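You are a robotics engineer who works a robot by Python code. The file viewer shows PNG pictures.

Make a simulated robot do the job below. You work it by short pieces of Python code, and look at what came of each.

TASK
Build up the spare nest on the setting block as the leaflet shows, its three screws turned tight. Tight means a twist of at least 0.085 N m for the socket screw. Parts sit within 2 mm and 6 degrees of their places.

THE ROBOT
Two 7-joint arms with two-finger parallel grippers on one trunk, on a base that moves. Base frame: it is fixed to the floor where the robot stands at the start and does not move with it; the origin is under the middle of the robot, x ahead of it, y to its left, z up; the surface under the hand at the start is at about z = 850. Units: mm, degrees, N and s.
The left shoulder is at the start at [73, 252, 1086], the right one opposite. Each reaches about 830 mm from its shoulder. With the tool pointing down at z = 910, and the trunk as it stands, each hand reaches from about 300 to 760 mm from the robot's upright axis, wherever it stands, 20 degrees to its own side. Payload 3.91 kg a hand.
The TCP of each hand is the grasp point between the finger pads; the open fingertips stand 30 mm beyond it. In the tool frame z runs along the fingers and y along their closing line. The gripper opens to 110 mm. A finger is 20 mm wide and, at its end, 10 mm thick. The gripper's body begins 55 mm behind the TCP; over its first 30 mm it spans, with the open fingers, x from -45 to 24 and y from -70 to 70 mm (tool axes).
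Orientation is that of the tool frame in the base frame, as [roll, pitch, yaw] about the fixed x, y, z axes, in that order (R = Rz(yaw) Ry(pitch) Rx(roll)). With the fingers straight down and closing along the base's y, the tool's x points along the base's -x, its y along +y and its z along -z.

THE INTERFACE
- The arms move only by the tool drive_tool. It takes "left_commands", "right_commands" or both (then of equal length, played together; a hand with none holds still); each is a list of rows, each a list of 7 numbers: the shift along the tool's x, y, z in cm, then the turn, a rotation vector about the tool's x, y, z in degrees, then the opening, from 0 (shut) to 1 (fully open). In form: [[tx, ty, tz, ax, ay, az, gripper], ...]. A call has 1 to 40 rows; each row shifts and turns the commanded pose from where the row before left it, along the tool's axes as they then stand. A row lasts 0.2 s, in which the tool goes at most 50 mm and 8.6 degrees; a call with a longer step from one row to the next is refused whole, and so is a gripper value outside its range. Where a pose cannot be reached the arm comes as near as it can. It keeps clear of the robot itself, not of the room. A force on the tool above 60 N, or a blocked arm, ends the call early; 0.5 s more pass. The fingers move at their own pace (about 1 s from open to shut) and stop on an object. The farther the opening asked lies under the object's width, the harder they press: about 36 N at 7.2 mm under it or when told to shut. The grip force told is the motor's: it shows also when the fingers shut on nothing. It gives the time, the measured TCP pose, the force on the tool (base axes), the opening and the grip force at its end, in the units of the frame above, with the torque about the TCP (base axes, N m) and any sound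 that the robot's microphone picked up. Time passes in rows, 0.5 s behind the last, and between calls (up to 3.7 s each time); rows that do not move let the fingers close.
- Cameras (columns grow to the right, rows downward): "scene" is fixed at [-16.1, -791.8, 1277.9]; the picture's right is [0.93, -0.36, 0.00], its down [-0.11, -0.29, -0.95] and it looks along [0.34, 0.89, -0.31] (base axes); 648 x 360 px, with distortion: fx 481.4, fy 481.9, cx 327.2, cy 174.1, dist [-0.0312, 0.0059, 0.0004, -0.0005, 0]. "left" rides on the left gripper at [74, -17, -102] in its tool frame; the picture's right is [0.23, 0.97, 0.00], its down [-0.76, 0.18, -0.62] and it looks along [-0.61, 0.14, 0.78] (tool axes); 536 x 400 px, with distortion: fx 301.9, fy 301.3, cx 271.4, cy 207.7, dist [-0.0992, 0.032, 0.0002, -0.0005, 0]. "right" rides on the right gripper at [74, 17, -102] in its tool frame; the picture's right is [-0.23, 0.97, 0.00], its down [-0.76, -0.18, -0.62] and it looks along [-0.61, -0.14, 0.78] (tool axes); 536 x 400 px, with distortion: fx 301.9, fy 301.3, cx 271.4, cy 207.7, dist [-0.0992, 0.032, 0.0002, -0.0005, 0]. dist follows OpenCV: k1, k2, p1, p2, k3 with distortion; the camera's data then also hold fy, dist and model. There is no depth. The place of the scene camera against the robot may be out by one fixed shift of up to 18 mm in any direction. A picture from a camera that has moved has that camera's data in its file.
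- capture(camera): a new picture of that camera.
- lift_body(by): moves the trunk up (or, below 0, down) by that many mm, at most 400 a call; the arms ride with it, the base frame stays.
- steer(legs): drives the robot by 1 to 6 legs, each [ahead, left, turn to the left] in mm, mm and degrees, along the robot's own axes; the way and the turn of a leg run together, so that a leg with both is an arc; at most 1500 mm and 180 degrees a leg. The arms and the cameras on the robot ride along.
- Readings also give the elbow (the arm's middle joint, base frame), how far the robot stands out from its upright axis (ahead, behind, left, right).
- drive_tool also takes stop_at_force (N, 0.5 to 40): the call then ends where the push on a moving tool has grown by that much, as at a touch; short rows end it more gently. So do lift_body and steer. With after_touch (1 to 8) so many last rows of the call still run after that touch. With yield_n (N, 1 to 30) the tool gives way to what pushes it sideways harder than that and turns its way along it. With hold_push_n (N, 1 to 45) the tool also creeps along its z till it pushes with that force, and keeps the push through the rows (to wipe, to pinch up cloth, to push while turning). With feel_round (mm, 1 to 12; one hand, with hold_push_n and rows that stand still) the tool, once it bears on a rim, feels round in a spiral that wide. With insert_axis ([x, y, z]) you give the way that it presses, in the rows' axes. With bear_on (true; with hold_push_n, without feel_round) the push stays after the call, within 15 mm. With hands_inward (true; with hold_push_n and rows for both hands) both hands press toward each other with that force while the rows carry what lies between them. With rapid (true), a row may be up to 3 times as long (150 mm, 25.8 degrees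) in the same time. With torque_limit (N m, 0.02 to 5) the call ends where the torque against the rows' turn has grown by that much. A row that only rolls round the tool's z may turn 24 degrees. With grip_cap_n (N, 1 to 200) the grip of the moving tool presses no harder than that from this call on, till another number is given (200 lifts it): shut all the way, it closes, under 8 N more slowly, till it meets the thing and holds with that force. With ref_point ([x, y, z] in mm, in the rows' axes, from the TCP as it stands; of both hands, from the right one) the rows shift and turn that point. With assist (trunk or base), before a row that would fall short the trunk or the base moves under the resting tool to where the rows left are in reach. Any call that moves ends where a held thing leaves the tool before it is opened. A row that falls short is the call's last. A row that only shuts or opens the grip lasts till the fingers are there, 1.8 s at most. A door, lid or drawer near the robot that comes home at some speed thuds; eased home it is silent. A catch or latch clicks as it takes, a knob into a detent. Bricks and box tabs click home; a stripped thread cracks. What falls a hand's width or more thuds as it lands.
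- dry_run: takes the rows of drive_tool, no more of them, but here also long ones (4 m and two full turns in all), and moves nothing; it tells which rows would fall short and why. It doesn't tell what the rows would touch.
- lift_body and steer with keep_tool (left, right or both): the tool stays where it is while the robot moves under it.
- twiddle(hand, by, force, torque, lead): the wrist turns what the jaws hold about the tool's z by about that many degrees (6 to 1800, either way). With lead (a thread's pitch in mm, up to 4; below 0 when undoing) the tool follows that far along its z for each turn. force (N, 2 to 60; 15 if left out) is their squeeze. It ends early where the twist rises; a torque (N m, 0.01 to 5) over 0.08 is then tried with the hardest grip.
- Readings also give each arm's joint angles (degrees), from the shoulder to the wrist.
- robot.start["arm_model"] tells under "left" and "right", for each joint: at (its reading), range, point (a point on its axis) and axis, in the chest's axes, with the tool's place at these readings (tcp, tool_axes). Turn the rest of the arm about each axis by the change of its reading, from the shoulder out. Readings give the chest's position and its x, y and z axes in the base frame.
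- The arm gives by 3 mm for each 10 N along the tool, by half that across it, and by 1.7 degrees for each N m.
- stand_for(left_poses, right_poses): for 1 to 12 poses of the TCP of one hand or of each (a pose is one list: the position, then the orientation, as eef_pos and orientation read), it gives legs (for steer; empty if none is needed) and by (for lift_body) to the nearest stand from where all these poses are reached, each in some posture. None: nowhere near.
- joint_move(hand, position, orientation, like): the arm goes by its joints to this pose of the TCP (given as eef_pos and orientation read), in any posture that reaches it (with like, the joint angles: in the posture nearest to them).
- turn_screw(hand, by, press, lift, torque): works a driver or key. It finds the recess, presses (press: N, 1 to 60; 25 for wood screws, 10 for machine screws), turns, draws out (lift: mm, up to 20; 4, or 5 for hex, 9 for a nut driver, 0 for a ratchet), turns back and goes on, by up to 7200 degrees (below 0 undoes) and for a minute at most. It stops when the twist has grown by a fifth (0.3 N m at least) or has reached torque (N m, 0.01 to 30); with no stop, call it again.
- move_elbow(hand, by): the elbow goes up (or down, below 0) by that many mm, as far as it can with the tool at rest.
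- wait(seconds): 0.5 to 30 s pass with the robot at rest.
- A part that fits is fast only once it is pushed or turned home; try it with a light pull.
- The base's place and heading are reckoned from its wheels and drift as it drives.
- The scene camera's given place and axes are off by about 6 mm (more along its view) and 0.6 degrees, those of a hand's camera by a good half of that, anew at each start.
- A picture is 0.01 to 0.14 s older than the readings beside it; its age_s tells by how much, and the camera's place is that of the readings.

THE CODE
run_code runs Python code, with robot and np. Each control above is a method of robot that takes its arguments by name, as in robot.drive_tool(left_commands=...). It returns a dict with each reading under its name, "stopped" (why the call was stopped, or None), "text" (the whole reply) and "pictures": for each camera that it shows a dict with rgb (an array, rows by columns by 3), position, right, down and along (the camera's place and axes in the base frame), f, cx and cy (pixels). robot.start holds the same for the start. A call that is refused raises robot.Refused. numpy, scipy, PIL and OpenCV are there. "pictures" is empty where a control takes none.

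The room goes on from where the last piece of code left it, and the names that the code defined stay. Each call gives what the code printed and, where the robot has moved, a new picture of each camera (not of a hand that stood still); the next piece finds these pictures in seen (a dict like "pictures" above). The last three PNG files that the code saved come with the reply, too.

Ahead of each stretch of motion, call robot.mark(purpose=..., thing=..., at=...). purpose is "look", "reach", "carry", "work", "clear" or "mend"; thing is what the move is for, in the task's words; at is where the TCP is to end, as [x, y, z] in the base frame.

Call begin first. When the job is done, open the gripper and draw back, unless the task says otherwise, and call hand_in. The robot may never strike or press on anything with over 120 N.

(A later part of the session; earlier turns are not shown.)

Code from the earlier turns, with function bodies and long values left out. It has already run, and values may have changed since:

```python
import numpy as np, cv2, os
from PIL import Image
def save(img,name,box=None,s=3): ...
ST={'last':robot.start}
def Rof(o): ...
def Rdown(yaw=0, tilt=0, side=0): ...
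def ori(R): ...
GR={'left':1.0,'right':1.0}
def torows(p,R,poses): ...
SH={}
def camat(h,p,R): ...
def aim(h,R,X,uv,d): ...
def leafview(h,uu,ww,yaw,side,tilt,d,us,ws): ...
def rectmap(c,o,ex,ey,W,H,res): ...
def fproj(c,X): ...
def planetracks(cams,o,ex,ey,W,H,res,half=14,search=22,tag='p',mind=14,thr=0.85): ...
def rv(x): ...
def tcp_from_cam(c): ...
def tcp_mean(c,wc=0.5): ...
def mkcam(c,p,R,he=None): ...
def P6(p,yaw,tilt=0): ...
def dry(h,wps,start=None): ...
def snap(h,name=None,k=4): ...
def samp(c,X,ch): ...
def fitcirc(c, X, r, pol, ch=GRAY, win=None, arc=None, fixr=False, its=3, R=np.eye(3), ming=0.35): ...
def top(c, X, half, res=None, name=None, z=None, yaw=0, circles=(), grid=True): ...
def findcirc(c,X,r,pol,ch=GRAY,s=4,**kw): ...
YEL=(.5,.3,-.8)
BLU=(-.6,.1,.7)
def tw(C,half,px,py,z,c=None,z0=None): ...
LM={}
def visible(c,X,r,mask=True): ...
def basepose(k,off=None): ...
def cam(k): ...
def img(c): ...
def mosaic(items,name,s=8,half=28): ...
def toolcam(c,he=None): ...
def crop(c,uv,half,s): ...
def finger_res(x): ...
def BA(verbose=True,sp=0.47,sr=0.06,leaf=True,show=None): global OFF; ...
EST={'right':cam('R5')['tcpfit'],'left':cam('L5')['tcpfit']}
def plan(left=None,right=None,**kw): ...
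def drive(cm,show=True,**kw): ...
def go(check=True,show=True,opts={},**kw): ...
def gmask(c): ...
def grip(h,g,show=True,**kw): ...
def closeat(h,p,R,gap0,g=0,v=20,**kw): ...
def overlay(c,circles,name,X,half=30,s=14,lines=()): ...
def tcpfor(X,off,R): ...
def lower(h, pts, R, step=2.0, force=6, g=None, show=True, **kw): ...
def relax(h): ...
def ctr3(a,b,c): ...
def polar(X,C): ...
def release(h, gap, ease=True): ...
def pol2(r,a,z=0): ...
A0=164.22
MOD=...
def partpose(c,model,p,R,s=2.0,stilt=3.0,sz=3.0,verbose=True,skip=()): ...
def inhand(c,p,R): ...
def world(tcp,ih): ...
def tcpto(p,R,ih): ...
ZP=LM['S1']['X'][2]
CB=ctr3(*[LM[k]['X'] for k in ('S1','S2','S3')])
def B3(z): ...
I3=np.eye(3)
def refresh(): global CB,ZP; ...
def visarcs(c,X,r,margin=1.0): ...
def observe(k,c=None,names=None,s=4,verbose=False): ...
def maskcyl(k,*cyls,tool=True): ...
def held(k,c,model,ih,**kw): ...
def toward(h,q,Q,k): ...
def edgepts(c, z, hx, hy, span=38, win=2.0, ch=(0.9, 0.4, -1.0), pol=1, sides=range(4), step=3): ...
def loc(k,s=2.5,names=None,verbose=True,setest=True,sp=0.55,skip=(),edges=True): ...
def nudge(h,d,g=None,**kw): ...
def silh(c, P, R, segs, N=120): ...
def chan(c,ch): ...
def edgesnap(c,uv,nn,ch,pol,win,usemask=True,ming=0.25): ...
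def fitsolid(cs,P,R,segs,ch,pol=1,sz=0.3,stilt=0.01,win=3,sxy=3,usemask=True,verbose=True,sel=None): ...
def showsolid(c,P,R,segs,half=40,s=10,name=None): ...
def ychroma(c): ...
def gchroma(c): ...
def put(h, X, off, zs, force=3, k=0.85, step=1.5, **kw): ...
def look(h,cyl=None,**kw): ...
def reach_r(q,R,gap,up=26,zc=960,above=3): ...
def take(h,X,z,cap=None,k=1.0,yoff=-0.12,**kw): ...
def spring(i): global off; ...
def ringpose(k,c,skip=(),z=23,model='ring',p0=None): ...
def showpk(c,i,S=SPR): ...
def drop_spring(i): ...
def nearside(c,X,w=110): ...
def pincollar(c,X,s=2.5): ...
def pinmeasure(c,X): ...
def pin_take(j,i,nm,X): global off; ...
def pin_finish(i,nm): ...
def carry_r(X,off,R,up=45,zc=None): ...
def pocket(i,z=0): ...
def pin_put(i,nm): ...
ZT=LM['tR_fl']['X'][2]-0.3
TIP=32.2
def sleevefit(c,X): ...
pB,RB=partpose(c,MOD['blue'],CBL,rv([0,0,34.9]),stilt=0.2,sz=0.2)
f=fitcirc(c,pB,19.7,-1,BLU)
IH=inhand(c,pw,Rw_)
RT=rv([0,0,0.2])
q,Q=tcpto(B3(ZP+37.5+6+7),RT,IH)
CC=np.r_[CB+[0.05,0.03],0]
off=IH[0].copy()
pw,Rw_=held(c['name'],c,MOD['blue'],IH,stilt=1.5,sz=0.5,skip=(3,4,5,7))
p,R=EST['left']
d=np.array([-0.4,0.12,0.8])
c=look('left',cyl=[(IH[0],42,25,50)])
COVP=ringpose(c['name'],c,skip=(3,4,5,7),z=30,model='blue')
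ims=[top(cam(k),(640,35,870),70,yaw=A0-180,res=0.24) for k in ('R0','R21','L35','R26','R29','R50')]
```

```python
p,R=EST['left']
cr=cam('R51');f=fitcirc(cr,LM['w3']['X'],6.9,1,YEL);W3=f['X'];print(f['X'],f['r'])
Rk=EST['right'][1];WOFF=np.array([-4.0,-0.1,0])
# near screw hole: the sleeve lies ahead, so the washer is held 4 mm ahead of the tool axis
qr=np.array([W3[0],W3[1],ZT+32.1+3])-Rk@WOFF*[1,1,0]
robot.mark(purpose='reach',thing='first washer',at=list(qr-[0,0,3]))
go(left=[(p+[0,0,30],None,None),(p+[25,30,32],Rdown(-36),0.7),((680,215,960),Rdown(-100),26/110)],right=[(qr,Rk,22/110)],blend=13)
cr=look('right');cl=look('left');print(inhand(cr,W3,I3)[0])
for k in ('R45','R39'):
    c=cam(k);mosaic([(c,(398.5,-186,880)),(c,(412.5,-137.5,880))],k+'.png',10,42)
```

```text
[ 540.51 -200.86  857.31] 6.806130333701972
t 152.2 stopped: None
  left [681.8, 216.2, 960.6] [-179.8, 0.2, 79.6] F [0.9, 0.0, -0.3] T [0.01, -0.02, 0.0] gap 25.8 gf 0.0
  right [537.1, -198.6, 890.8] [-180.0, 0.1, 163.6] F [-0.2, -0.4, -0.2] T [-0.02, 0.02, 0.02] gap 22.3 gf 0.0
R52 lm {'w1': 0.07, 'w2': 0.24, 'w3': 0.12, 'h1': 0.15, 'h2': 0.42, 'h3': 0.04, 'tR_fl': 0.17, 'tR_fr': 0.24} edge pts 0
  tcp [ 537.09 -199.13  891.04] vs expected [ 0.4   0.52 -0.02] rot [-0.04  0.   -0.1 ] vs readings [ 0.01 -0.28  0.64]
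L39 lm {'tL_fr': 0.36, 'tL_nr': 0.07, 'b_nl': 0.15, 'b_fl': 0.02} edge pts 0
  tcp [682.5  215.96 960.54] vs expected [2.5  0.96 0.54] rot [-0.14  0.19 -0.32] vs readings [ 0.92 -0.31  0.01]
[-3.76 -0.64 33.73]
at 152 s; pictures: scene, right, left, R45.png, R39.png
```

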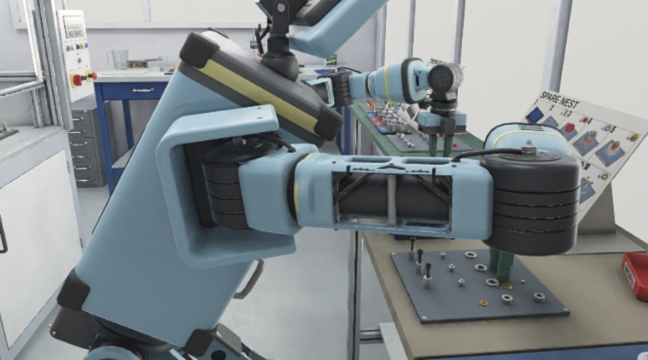

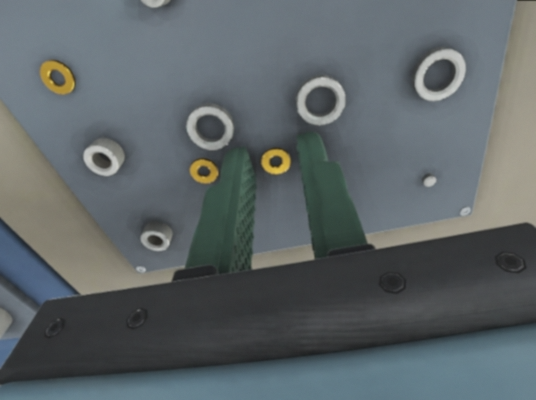

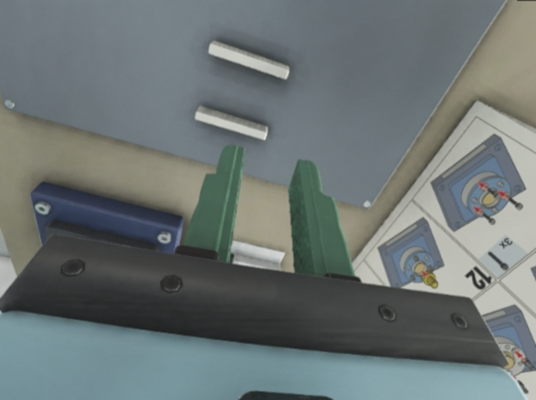

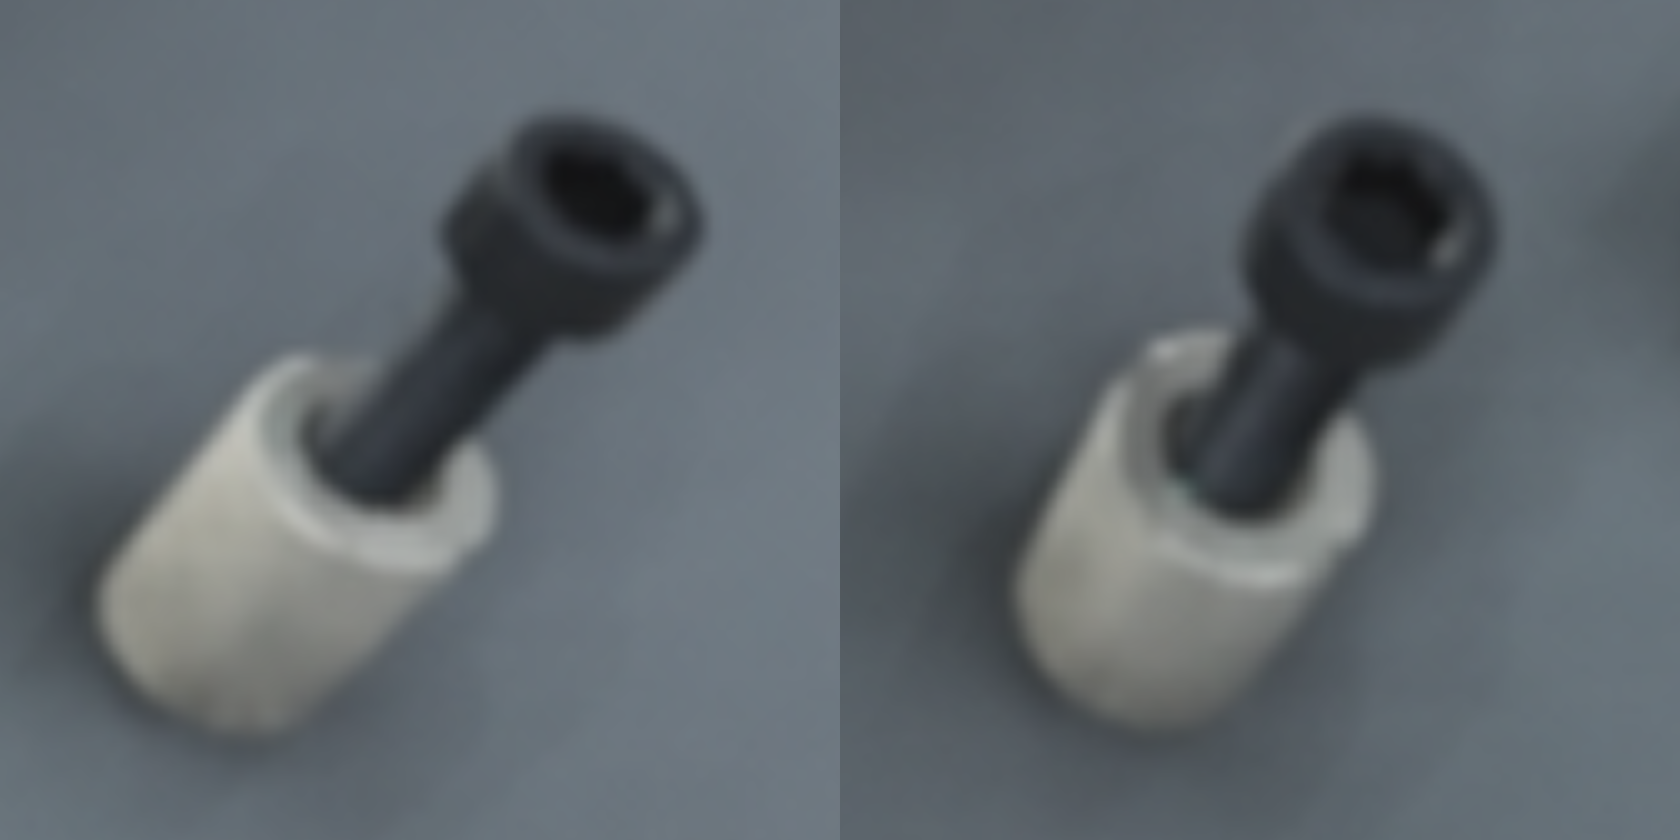

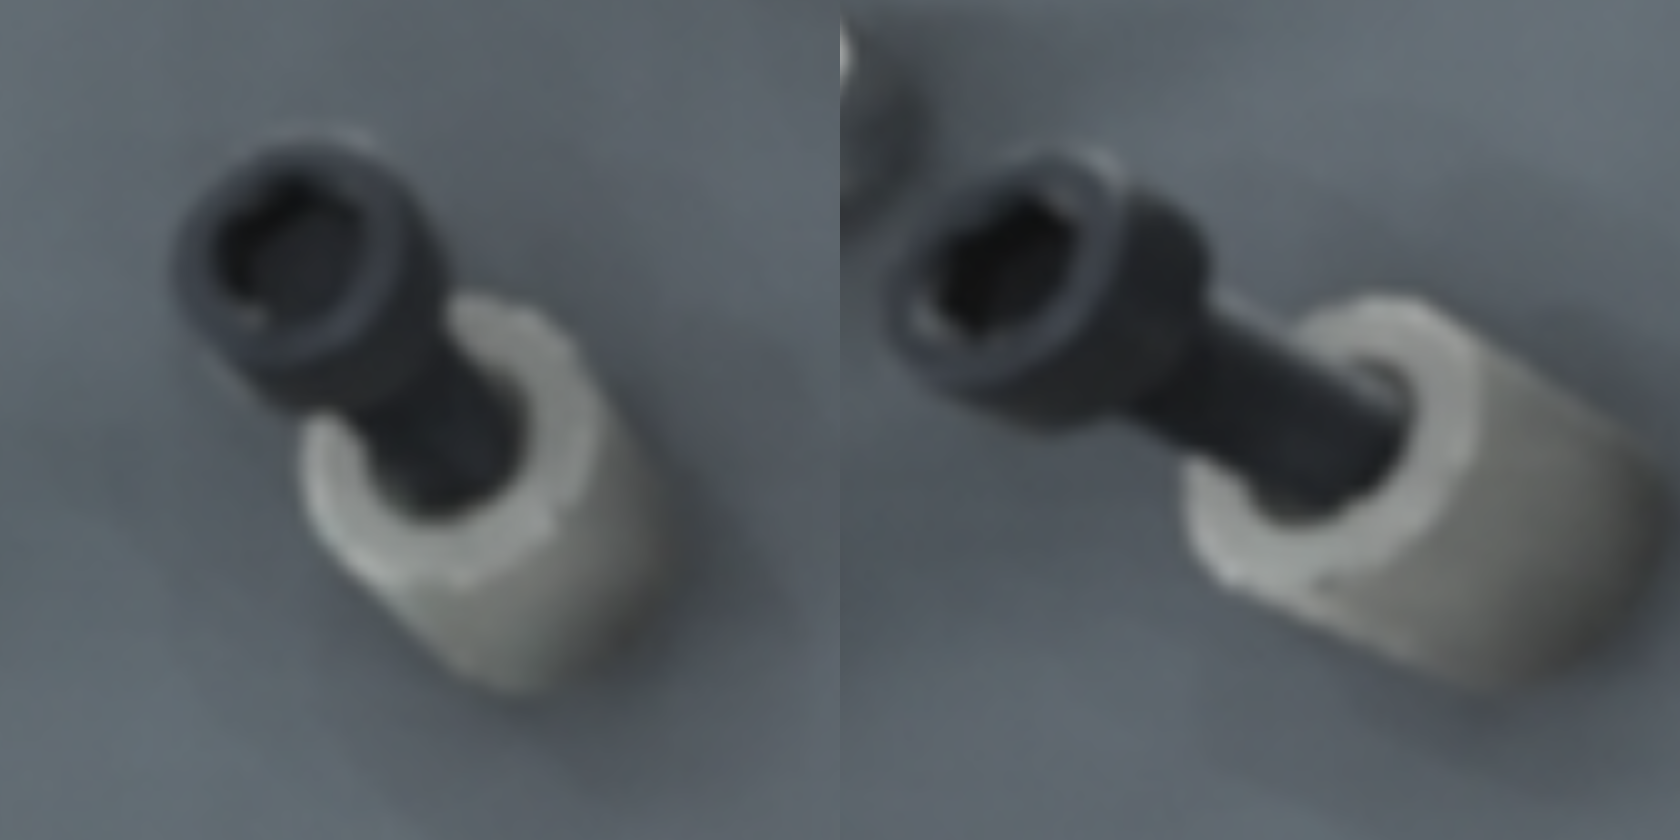

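```python
p,R=EST['right'];q=np.array([W3[0],W3[1],ZT+32.1-1.6])-R@np.array([-3.8,-0.1,0])*[1,1,0]
lower('right',[q+[0,0,3.2],q],R,step=1.2,force=2.5)
c=look('right');print('tips over tray',EST['right'][0][2]-32.1-ZT,inhand(c,W3,I3)[0])
mosaic([(c,W3)],'a.png',12,48)
```

```text
t 153.4 stopped: None
  right [536.1, -200.2, 888.2] [-180.0, 0.2, 163.6] F [-0.1, -1.3, 3.2] T [0.06, -0.01, 0.0] gap 22.3 gf 0.1
R53 lm {'w1': 0.03, 'w2': 0.22, 'w3': 0.15, 'h1': 0.13, 'h2': 0.45, 'h3': 0.12, 'tR_fl': 0.04} edge pts 0
  tcp [ 536.52 -200.01  887.37] vs expected [-0.37 -0.31  0.92] rot [ 0.01 -0.05  0.02] vs readings [-0.07  0.15 -0.36]
tips over tray -0.6846100920301978 [-4.04  0.34 30.06]
at 153 s; pictures: scene, right, a.png
```

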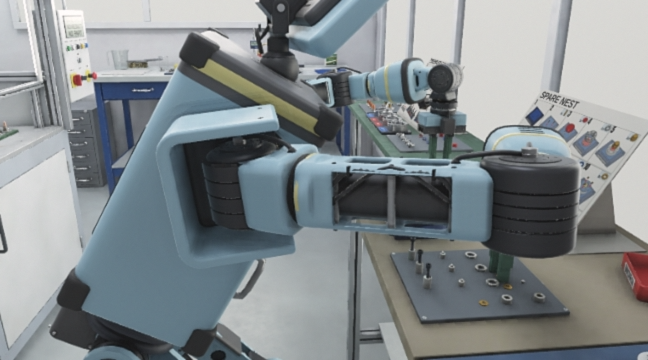

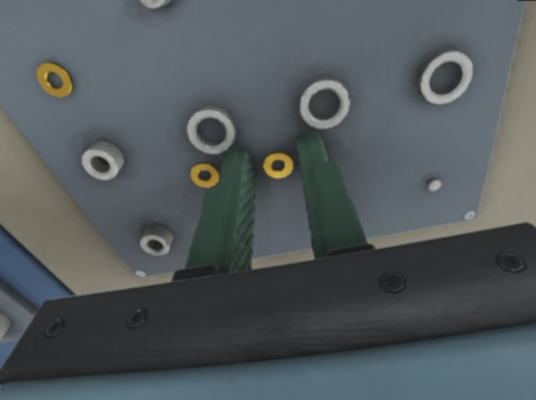

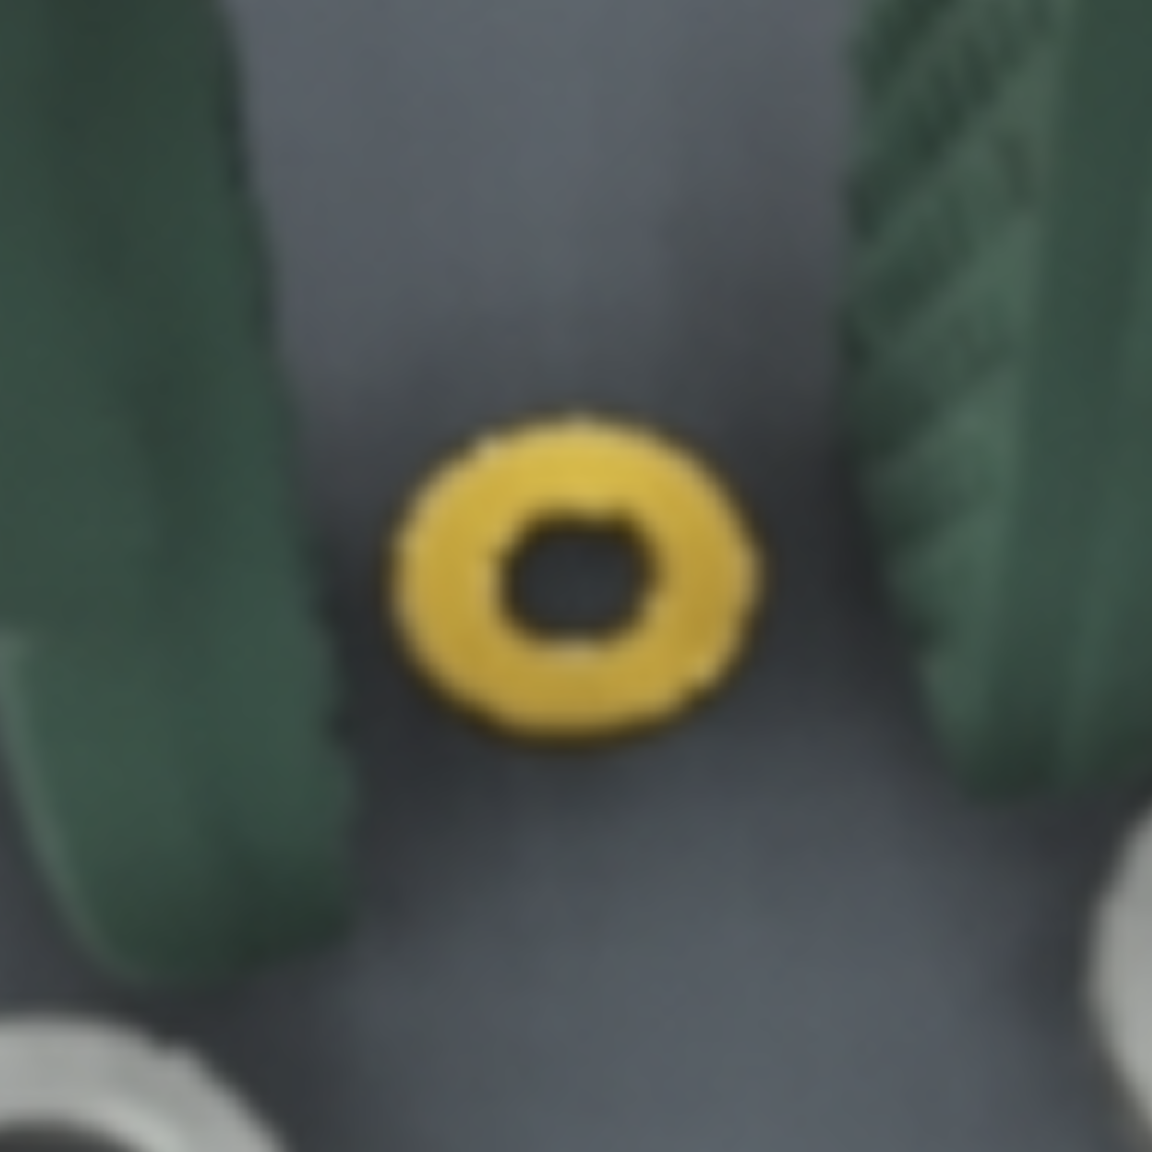

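```python
LM['w3']['gone']=True
drive({'right_commands':[[0,0,-0.04,0,0,0,GR['right']],[0,0,0,0,0,0,0]]},grip_cap_n=15)
c=look('right')
def washerfit(c,off,hole=True):
    tc=toolcam(SH[c['name']])
    f=findcirc(tc,off,6.85,1,YEL,s=1,arc=[(-55,45),(125,235)]);g=findcirc(tc,off,3.0,-1,YEL,s=1)
    print('  washer outer',f and (f['X'],round(f['r'],2),round(f['inl'],2)),'hole',g and (g['X'],round(g['r'],2),round(g['inl'],2)));return f,g
washerfit(c,np.array([-4,0,30.06]));mosaic([(c,W3)],'a.png',12,48)
```

```text
t 154.5 stopped: None
  right [536.1, -200.0, 888.2] [179.9, 0.1, 163.6] F [-0.2, 0.1, 2.7] T [-0.01, 0.02, 0.0] gap 12.7 gf 12.8
R54 lm {'w1': 0.03, 'w2': 0.16, 'h1': 0.03, 'h2': 0.32, 'h3': 0.2, 'tR_fl': 0.06} edge pts 0
  tcp [ 536.61 -199.84  887.34] vs expected [ 0.09  0.16 -0.43] rot [ 0.12  0.   -0.01] vs readings [ 0.01  0.12 -0.37]
  washer outer (array([-4.04, -0.31, 30.06]), np.float64(6.86), 0.9) hole (array([-3.94, -0.35, 30.06]), np.float64(3.41), 0.9)
at 155 s; pictures: scene, right, a.png
```

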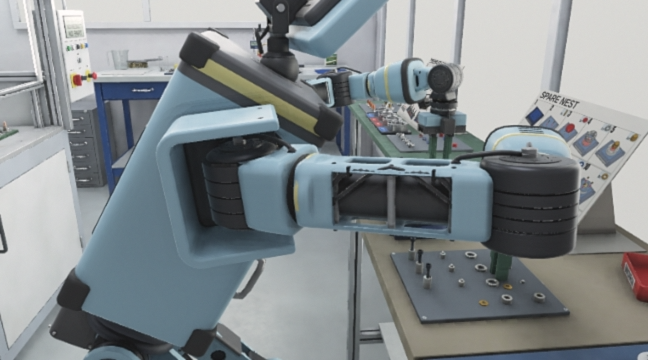

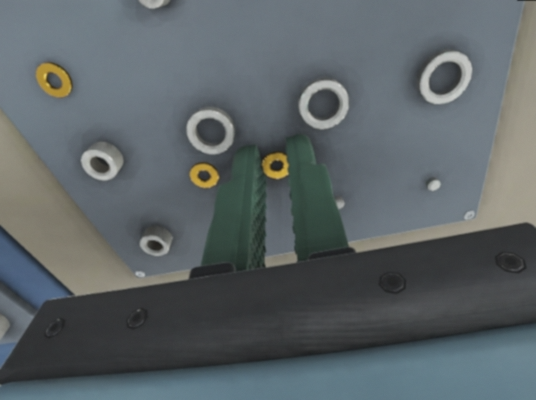

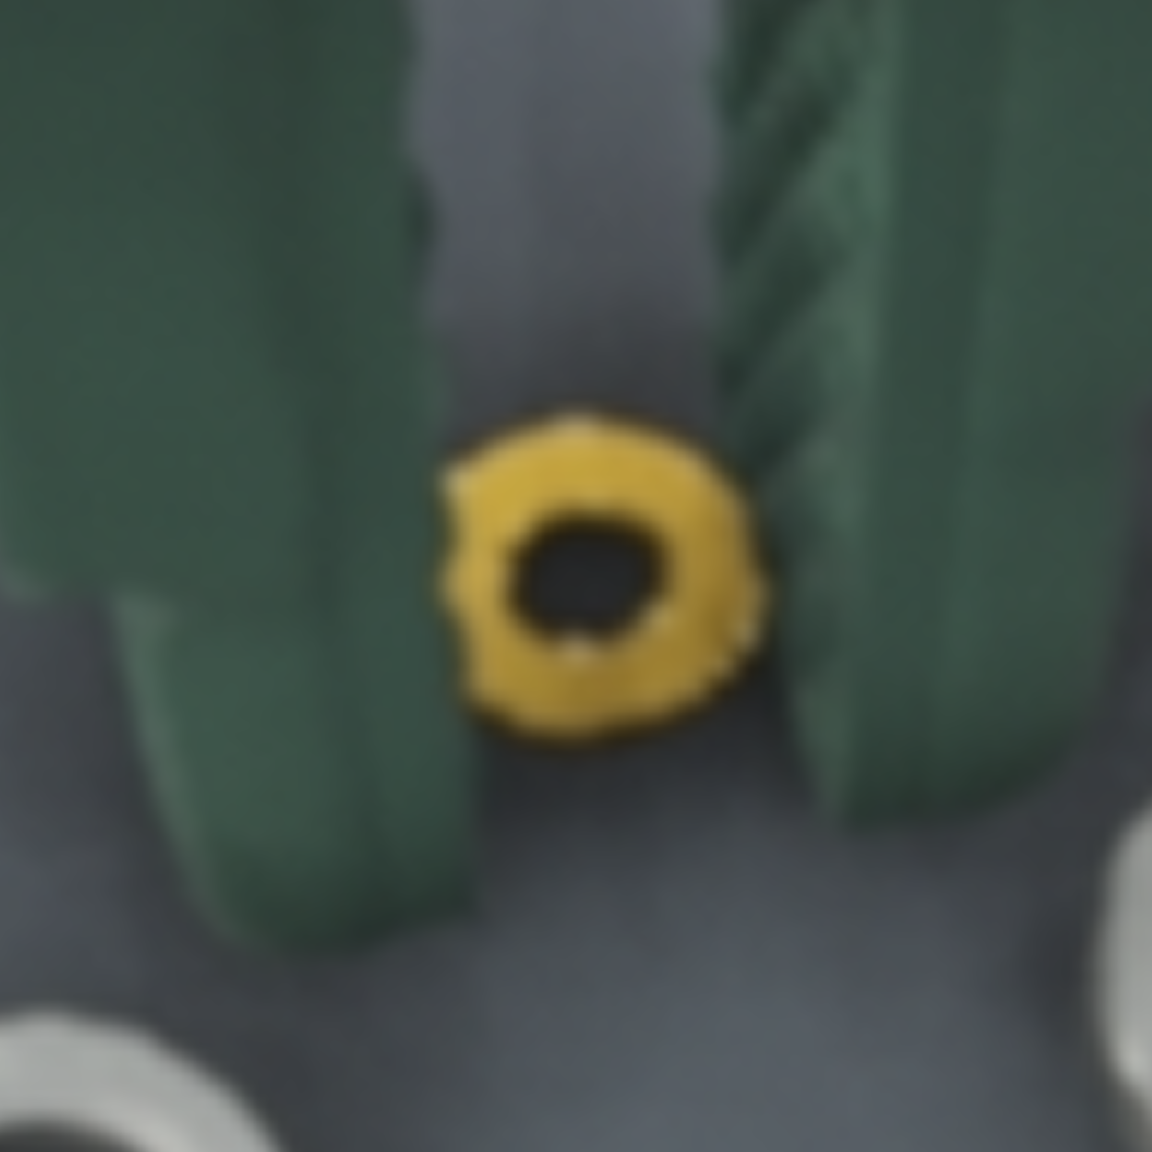

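```python
SA=[A0,A0+120,A0+240];SYAW=[A0-180,A0-240,A0-120]
ZC=ZP+30
def hole(i,z=0):
    X=COVP[0]+COVP[1]@pol2(30,SA[i]);X[2]=ZC+z;return X
relax('right');off=np.array([-4.0,-0.33,31.8])
robot.mark(purpose='carry',thing='first washer',at=list(hole(0,32)))
carry_r(hole(0,9),off,Rdown(SYAW[0]),up=35,zc=962)
c=look('right');washerfit(c,np.array([-4,-0.3,30.06]));ringpose(c['name'],c,skip=(3,4,5,7),z=30,model='blue')
p,R=EST['right'];print('washer - hole',p+R@off-hole(0))
a=overlay(c,[(hole(0),3.4,(0,255,255))],None,hole(0,5),40,10);Image.fromarray(a).save('a.png')
```

```text
t 156.9 stopped: None
  right [491.4, 70.3, 949.5] [-179.8, 0.1, 164.1] F [0.0, 0.2, 0.1] T [0.02, 0.04, -0.03] gap 12.6 gf 12.5
R55 lm {'w2': 0.08, 'h1': 0.12, 'h2': 0.16, 'h3': 0.17, 'peg2': 0.29, 'tR_nl': 0.11, 'b_nr': 0.06, 'b_nl': 0.23, 'b_fl': 0.15} edge pts 63
  tcp [491.46  69.95 947.8 ] vs expected [-0.6   1.74 -0.48] rot [-0.2   0.01 -0.12] vs readings [ 0.19 -0.16 -0.56]
  washer outer (array([-4.17, -0.25, 30.06]), np.float64(6.78), 0.9) hole (array([-4.2 , -0.3 , 30.06]), np.float64(3.6), 0.9)
  part [524.72  58.83 907.48] rot [0. 0. 0.] res {6: 0.0}
   blue off centre [-0.43  0.18] top over plate 30.00
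washer - hole [-0.61  1.62  8.52]
at 157 s; pictures: scene, right, a.png
```

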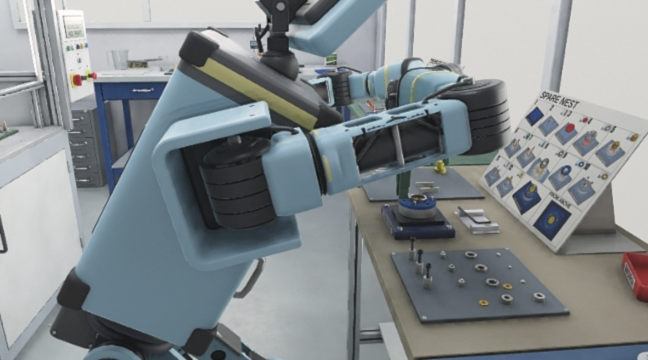

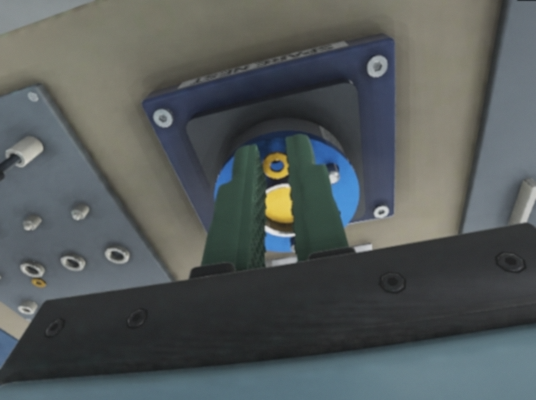

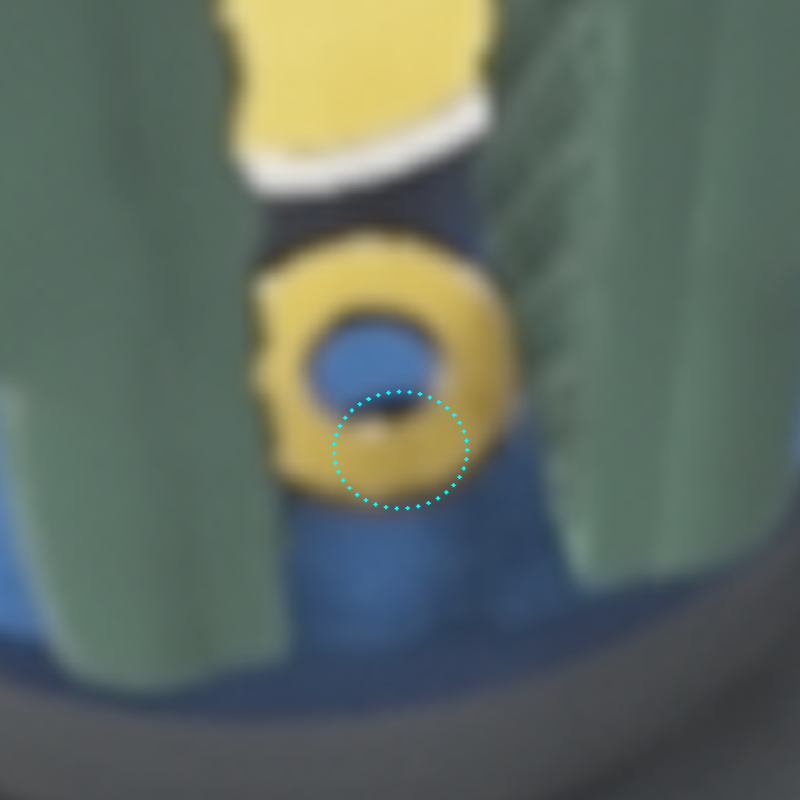

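```python
def seat(i,z=0): return 0.5*(hole(i,z)+B3(ZC+z)+pol2(30,SA[i]))
def washer_put(i,nm):
    put('right',seat(i),off,[2.2],step=2.5,k=0.9)
    c=look('right');p,R=EST['right'];print('washer - seat',p+R@off-seat(i))
    put('right',seat(i),off,[1.0,-0.3],k=0.65,force=2,step=0.8)
    c=look('right');p,R=EST['right'];e=p+R@off-seat(i);print('washer - seat',e)
    if np.hypot(*e[:2])<0.45 and e[2]<0.7: washer_rel(i,nm)
def washer_rel(i,nm):
    p=EST['right'][0];robot.mark(purpose='clear',thing=nm,at=list(p+[0,0,28]))
    grip('right',21/110)
    c=look('right',verbose=False)
    f=findcirc(c,seat(i,1.8),6.85,1,YEL,s=1);g=findcirc(c,seat(i,1.8),3.4,-1,YEL,s=1);print('lies',f['X']-seat(i),f['r'],g['X']-seat(i),g['r'])
    WP[i]=(f['X']+g['X'])/2
    a=overlay(c,[(hole(i),3.4,(0,255,255))],None,hole(i,2),30,14);Image.fromarray(a).save('a.png')
WP={}
off=np.array([-4.1,-0.3,31.8])
washer_put(0,'first washer')
```

```text
t 158.0 stopped: None
  right [492.4, 67.8, 941.9] [-179.9, 0.2, 164.1] F [-0.3, -0.4, -0.4] T [0.01, -0.02, 0.0] gap 12.6 gf 12.8
R56 lm {'h1': 0.17, 'h2': 0.02, 'h3': 0.09, 'peg2': 0.18, 'peg3': 0.05, 'tR_nl': 0.08, 'b_nr': 0.05, 'b_nl': 0.16, 'b_fl': 0.06} edge pts 62
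  tcp [492.1   67.39 941.62] vs expected [-0.02 -1.1   0.14] rot [ 0.08 -0.09  0.02] vs readings [ 0.15 -0.05  0.39]
washer - seat [-0.05 -0.9   2.35]
t 159.1 stopped: None
  right [491.3, 67.5, 939.4] [-179.9, 0.2, 164.1] F [-0.8, 0.2, 1.2] T [0.02, 0.0, 0.03] gap 12.6 gf 12.7
R57 lm {'h1': 0.29, 'h2': 0.04, 'h3': 0.14, 'peg3': 0.25, 'tR_nl': 0.05, 'b_nr': 0.09, 'b_nl': 0.2, 'b_fl': 0.14} edge pts 62
  tcp [492.16  67.56 939.36] vs expected [ 0.03 -0.41  0.39] rot [ 0.01 -0.   -0.  ] vs readings [0.36 0.21 0.32]
washer - seat [ 0.02 -0.72  0.09]
at 159 s; pictures: scene, right
```

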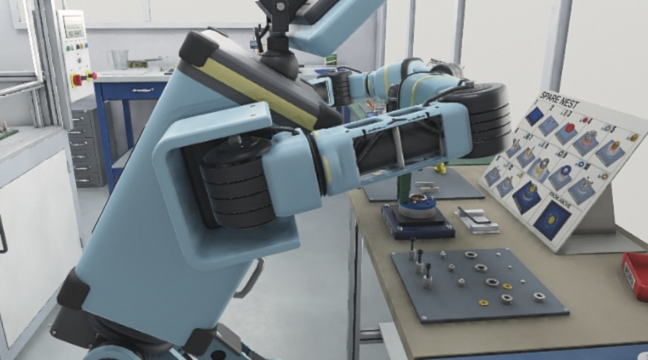

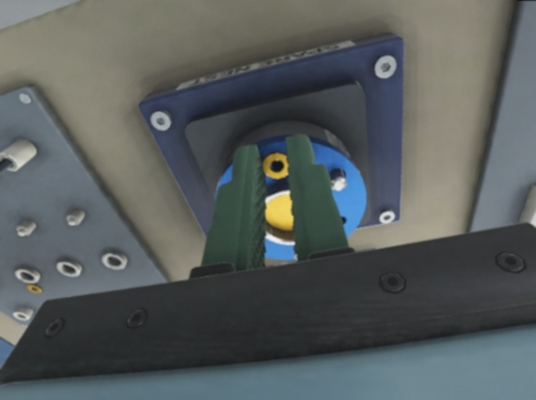

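```python
p,R=EST['right']
robot.mark(purpose='carry',thing='first washer',at=list(p+[0,0.6,0]))
nudge('right',[0,0.55,0.3])
c=look('right');p,R=EST['right'];e=p+R@np.array(off)-seat(0);print('washer - seat',e)
washerfit(c,off)
if np.hypot(*e[:2])<0.45 and e[2]<0.9: washer_rel(0,'first washer')
```

```text
t 159.6 stopped: None
  right [492.3, 68.4, 940.2] [-179.9, 0.2, 164.1] F [0.8, -0.5, 0.5] T [-0.03, -0.03, 0.02] gap 12.6 gf 13.2
R58 lm {'h1': 0.07, 'h2': 0.09, 'h3': 0.15, 'peg2': 0.29, 'peg3': 0.03, 'tR_nl': 0.1, 'b_nr': 0.14, 'b_nl': 0.08, 'b_fl': 0.03} edge pts 62
  tcp [492.44  68.41 939.17] vs expected [ 0.28  0.3  -0.5 ] rot [-0.03  0.01  0.01] vs readings [-0.11  0.15  0.51]
washer - seat [ 0.29  0.11 -0.11]
  washer outer (array([-5.2 , -0.46, 31.8 ]), np.float64(6.87), 0.87) hole (array([-5.26, -0.51, 31.8 ]), np.float64(3.67), 1.0)
t 160.2 stopped: None
  right [492.3, 68.4, 940.2] [-179.9, 0.2, 164.1] F [-0.5, 0.3, 0.1] T [-0.01, 0.03, 0.03] gap 21.5 gf 0.0
lies [0.34 0.73 1.8 ] 6.7343662297635465 [0.35 0.75 1.8 ] 3.6049028967897128
at 160 s; pictures: scene, right, a.png
```

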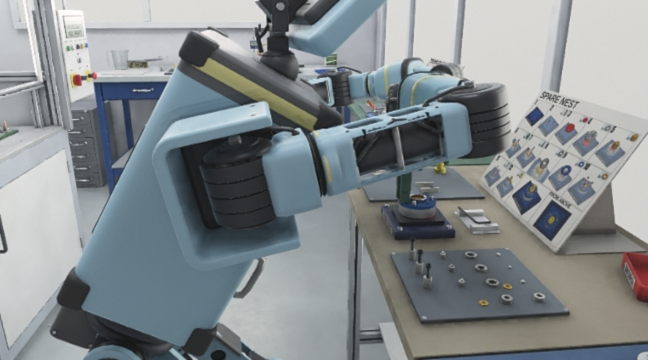

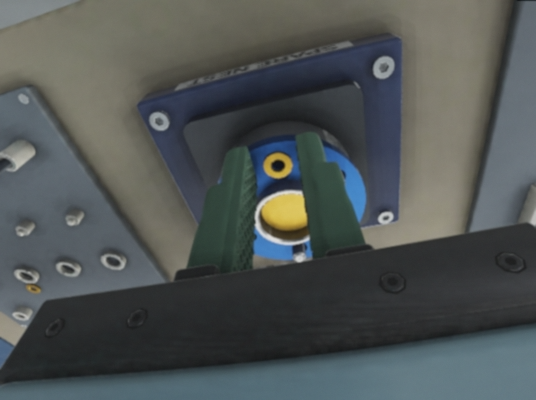

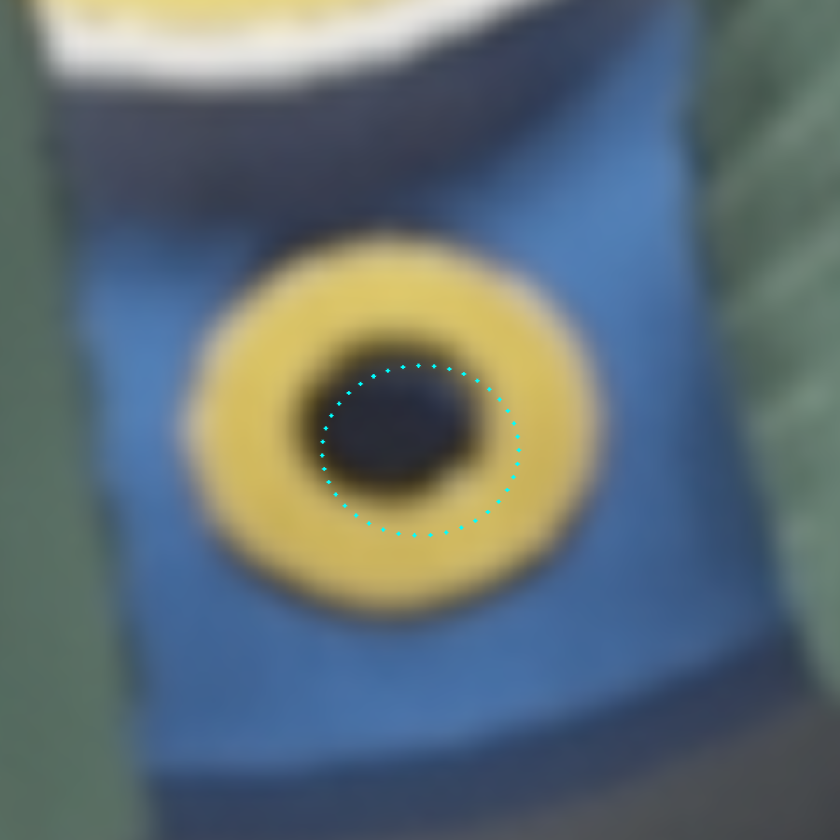

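```python
print(LM['w2']['X'],LM['w1']['X'],LM['w3'].get('gone'),SA,SYAW,TIP)
R=Rdown(-47);W=LM['w2']['X'].copy()
q=tcpfor([W[0],W[1],ZT],[4,-0.2,TIP],R);print(q)
print(dry('right',[(q+[0,0,40],R),(q,R),(q+[0,0,60],R),(tcpfor(hole(1,9),[4,0,31.8],Rdown(-70)),Rdown(-70))]))
robot.mark(purpose='reach',thing='second washer',at=list(q))
reach_r(q,R,22,up=24,zc=964,above=4)
c=look('right')
f=findcirc(c,W,6.85,1,YEL,s=1.5);print(f['X'],f['r'],f['inl'])
p,R=EST['right'];print('washer in tool',R.T@(f['X']-p))
```

```text
[ 527.32 -235.    857.29] [ 457.75 -260.64  857.29] True [164.22, 284.22, 404.22] [-15.780000000000001, -75.78, 44.22] 32.2
[ 530.19 -237.79  888.16]
every row is in reach
t 162.8 stopped: None
  right [531.0, -238.1, 891.1] [-179.6, -0.3, 133.1] F [-0.1, 0.2, -0.4] T [-0.01, -0.02, 0.0] gap 21.5 gf 0.0
R60 lm {'w1': 0.08, 'w2': 0.13, 'h1': 0.07, 'h2': 0.72} edge pts 0
  tcp [ 530.74 -237.7   891.18] vs expected [ 0.55  0.09 -0.98] rot [-0.06  0.47  0.02] vs readings [-0.32 -0.04  0.43]
[ 527.33 -234.94  857.29] 6.821107666001083 0.9924812030075187
washer in tool [ 4.19 -0.38 33.91]
at 163 s; pictures: scene, right
```

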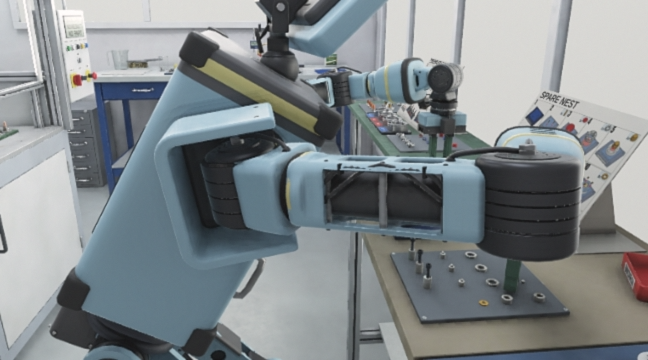

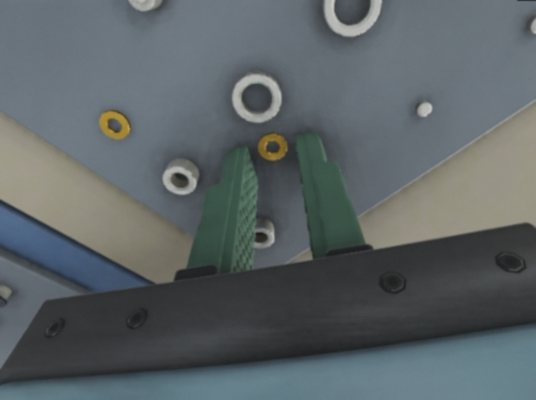

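```python
R=Rdown(-47);W=f['X'].copy()
q=tcpfor([W[0],W[1],ZT],[4,-0.2,32.1],R)
lower('right',[q+[0,0,-1.6]],R,step=1.2,force=2.5)
print('F',ST['last']['right_contact_force'])
grip('right',0,grip_cap_n=15)
LM['w2']['gone']=True
c=look('right')
f,g=washerfit(c,[4,-0.2,30.7])
print(ZT+32.1-EST['right'][0][2])
```

```text
t 164.0 stopped: None
  right [530.2, -237.7, 887.0] [179.8, 0.1, 132.8] F [-0.6, 0.1, 0.1] T [0.02, -0.02, -0.02] gap 21.5 gf 0.0
F [-0.6, 0.1, 0.1]
t 166.1 stopped: None
  right [530.2, -237.7, 887.1] [179.6, 0.1, 132.9] F [-0.6, 0.2, -0.3] T [-0.02, 0.02, 0.03] gap 12.4 gf 12.2
R61 lm {'w1': 0.08, 'h1': 0.09, 'h2': 0.66} edge pts 0
  tcp [ 530.26 -237.95  887.35] vs expected [ 0.06 -0.22  0.9 ] rot [ 0.18 -0.29  0.01] vs readings [ 0.1   0.27 -0.08]
  washer outer (array([ 3.3 , -0.25, 30.7 ]), np.float64(6.75), 0.92) hole (array([ 3.29, -0.15, 30.7 ]), np.float64(3.33), 0.92)
0.7046478426076419
at 166 s; pictures: scene, right
```

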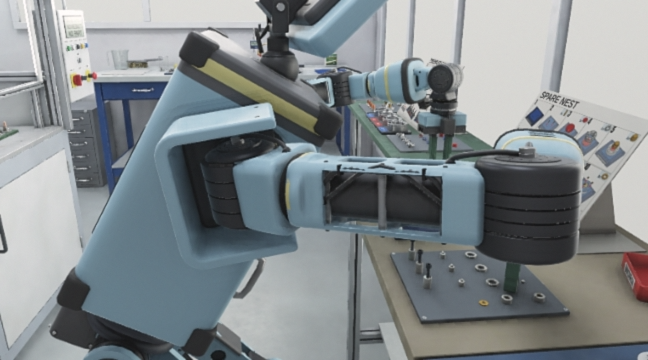

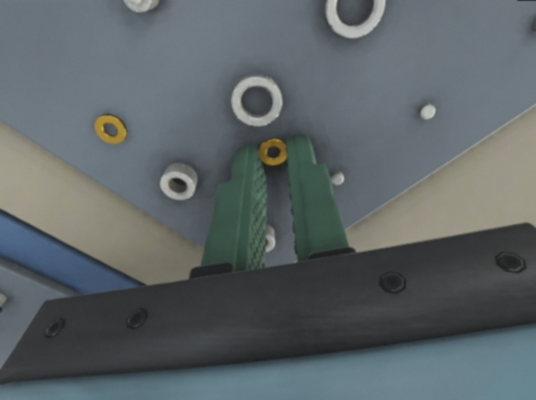

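```python
off=np.array([3.65,-0.13,31.75]);R=Rdown(-65)
robot.mark(purpose='carry',thing='second washer',at=list(tcpfor(seat(1),off,R)))
carry_r(hole(1,9),off,R,up=35,zc=962)
c=look('right')
f,g=washerfit(c,off-[0,0,1.7])
p,R=EST['right'];print('washer - seat',p+R@off-seat(1))
```

```text
t 168.6 stopped: None
  right [531.6, 25.7, 948.0] [180.0, 0.0, 115.0] F [0.1, 0.8, -0.6] T [0.01, -0.01, 0.02] gap 12.4 gf 12.7
R62 lm {'peg3': 0.23, 'tR_nl': 0.09, 'b_nr': 0.19} edge pts 32
  tcp [533.38  26.35 947.61] vs expected [-0.49 -0.12 -0.62] rot [0.1  0.04 0.1 ] vs readings [1.   0.16 0.14]
  washer outer (array([ 3.59, -0.22, 30.05]), np.float64(6.68), 0.94) hole (array([ 3.67,  0.02, 30.05]), np.float64(3.23), 0.78)
washer - seat [-0.67  0.01  8.39]
at 169 s; pictures: scene, right
```

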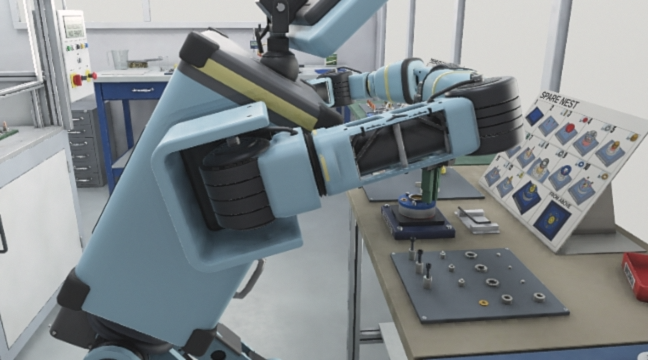

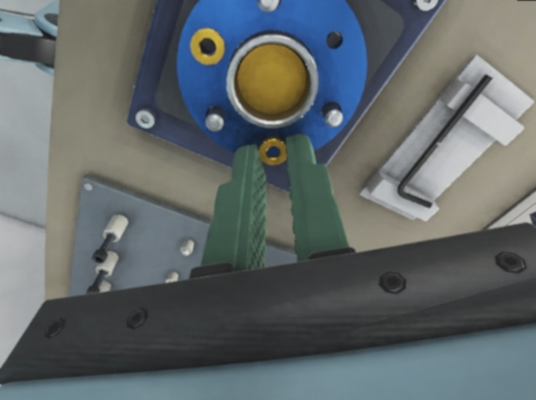

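```python
off=np.array([3.62,-0.15,31.75])
washer_put(1,'second washer')
```

```text
t 169.6 stopped: None
  right [533.2, 25.7, 940.2] [180.0, -0.1, 115.2] F [-0.4, -0.3, -0.5] T [-0.01, 0.0, 0.02] gap 12.4 gf 11.9
R63 lm {'tR_nl': 0.05, 'b_nr': 0.1} edge pts 35
  tcp [534.15  26.52 941.3 ] vs expected [ 0.15  0.15 -0.12] rot [0.06 0.   0.09] vs readings [0.56 0.55 0.79]
washer - seat [0.08 0.18 2.08]
t 170.7 stopped: None
  right [534.7, 26.6, 939.7] [180.0, -0.1, 115.2] F [0.2, -0.2, 1.4] T [-0.02, 0.0, 0.02] gap 12.4 gf 13.0
R64 lm {'tR_nl': 0.05, 'b_nr': 0.21} edge pts 32
  tcp [535.14  26.3  939.41] vs expected [ 1.04 -0.1   0.49] rot [-0.04  0.02 -0.01] vs readings [ 0.6  -0.58  0.88]
washer - seat [ 1.06 -0.07  0.19]
at 171 s; pictures: scene, right
```

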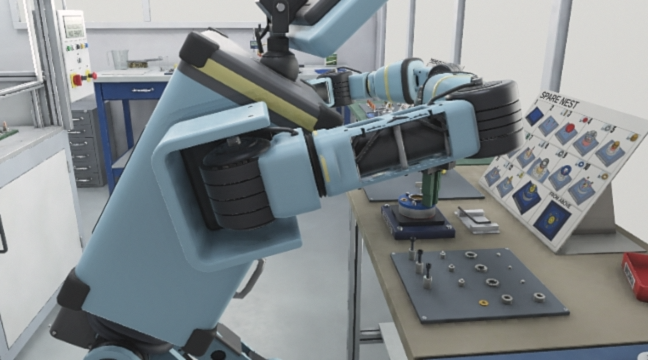

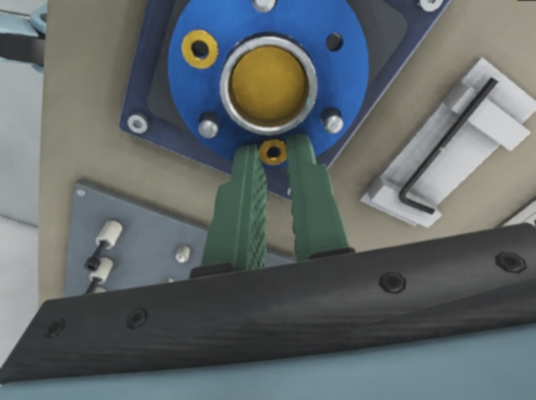

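```python
nudge('right',[-0.8,0.05,0.2])
c=look('right');p,R=EST['right'];e=p+R@off-seat(1);print('washer - seat',e)
f,g=washerfit(c,off-[0,0,1.7])
if np.hypot(*e[:2])<0.65 and e[2]<0.9: washer_rel(1,'second washer')
```

```text
t 171.3 stopped: None
  right [531.9, 25.8, 940.4] [180.0, -0.1, 115.2] F [-0.2, 0.5, 0.8] T [0.02, -0.02, 0.0] gap 12.4 gf 12.5
R65 lm {'tR_nl': 0.02, 'b_nr': 0.15} edge pts 33
  tcp [533.64  26.89 939.56] vs expected [-0.7   0.54 -0.05] rot [-0.01 -0.06  0.04] vs readings [ 0.99  0.76 -0.07]
washer - seat [-0.41  0.52  0.34]
  washer outer (array([ 3.46, -0.21, 30.05]), np.float64(6.52), 1.0) hole (array([ 3.43, -0.03, 30.05]), np.float64(3.39), 0.68)
at 171 s; pictures: scene
```

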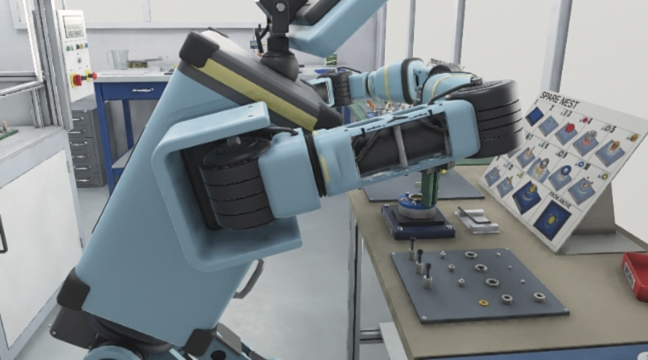

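```python
washer_rel(1,'second washer')
R=Rdown(-10);W=LM['w1']['X'].copy()
q=tcpfor([W[0],W[1],ZT],[4,-0.2,32.1],R)
for k in LM:
    d=LM[k]['X']-W
    if np.linalg.norm(d)<70: print(k,d)
print(dry('right',[(q+[0,0,40],R),(q,R),(q+[0,0,60],R),(tcpfor(hole(2,9),[4,0,31.8],Rdown(33)),Rdown(33))]))
```

```text
t 171.9 stopped: None
  right [531.9, 25.9, 940.4] [180.0, -0.1, 115.2] F [-0.2, 0.1, -0.7] T [-0.03, -0.02, -0.01] gap 21.4 gf 0.0
lies [-0.56  0.51  1.8 ] 6.764876015341731 [-0.55  0.72  1.8 ] 3.495746455820245
w1 [0. 0. 0.]
h1 [51.87 43.3   2.84]
peg1 [-1.   58.19  7.02]
every row is in reach
at 172 s; pictures: scene, right, a.png
```

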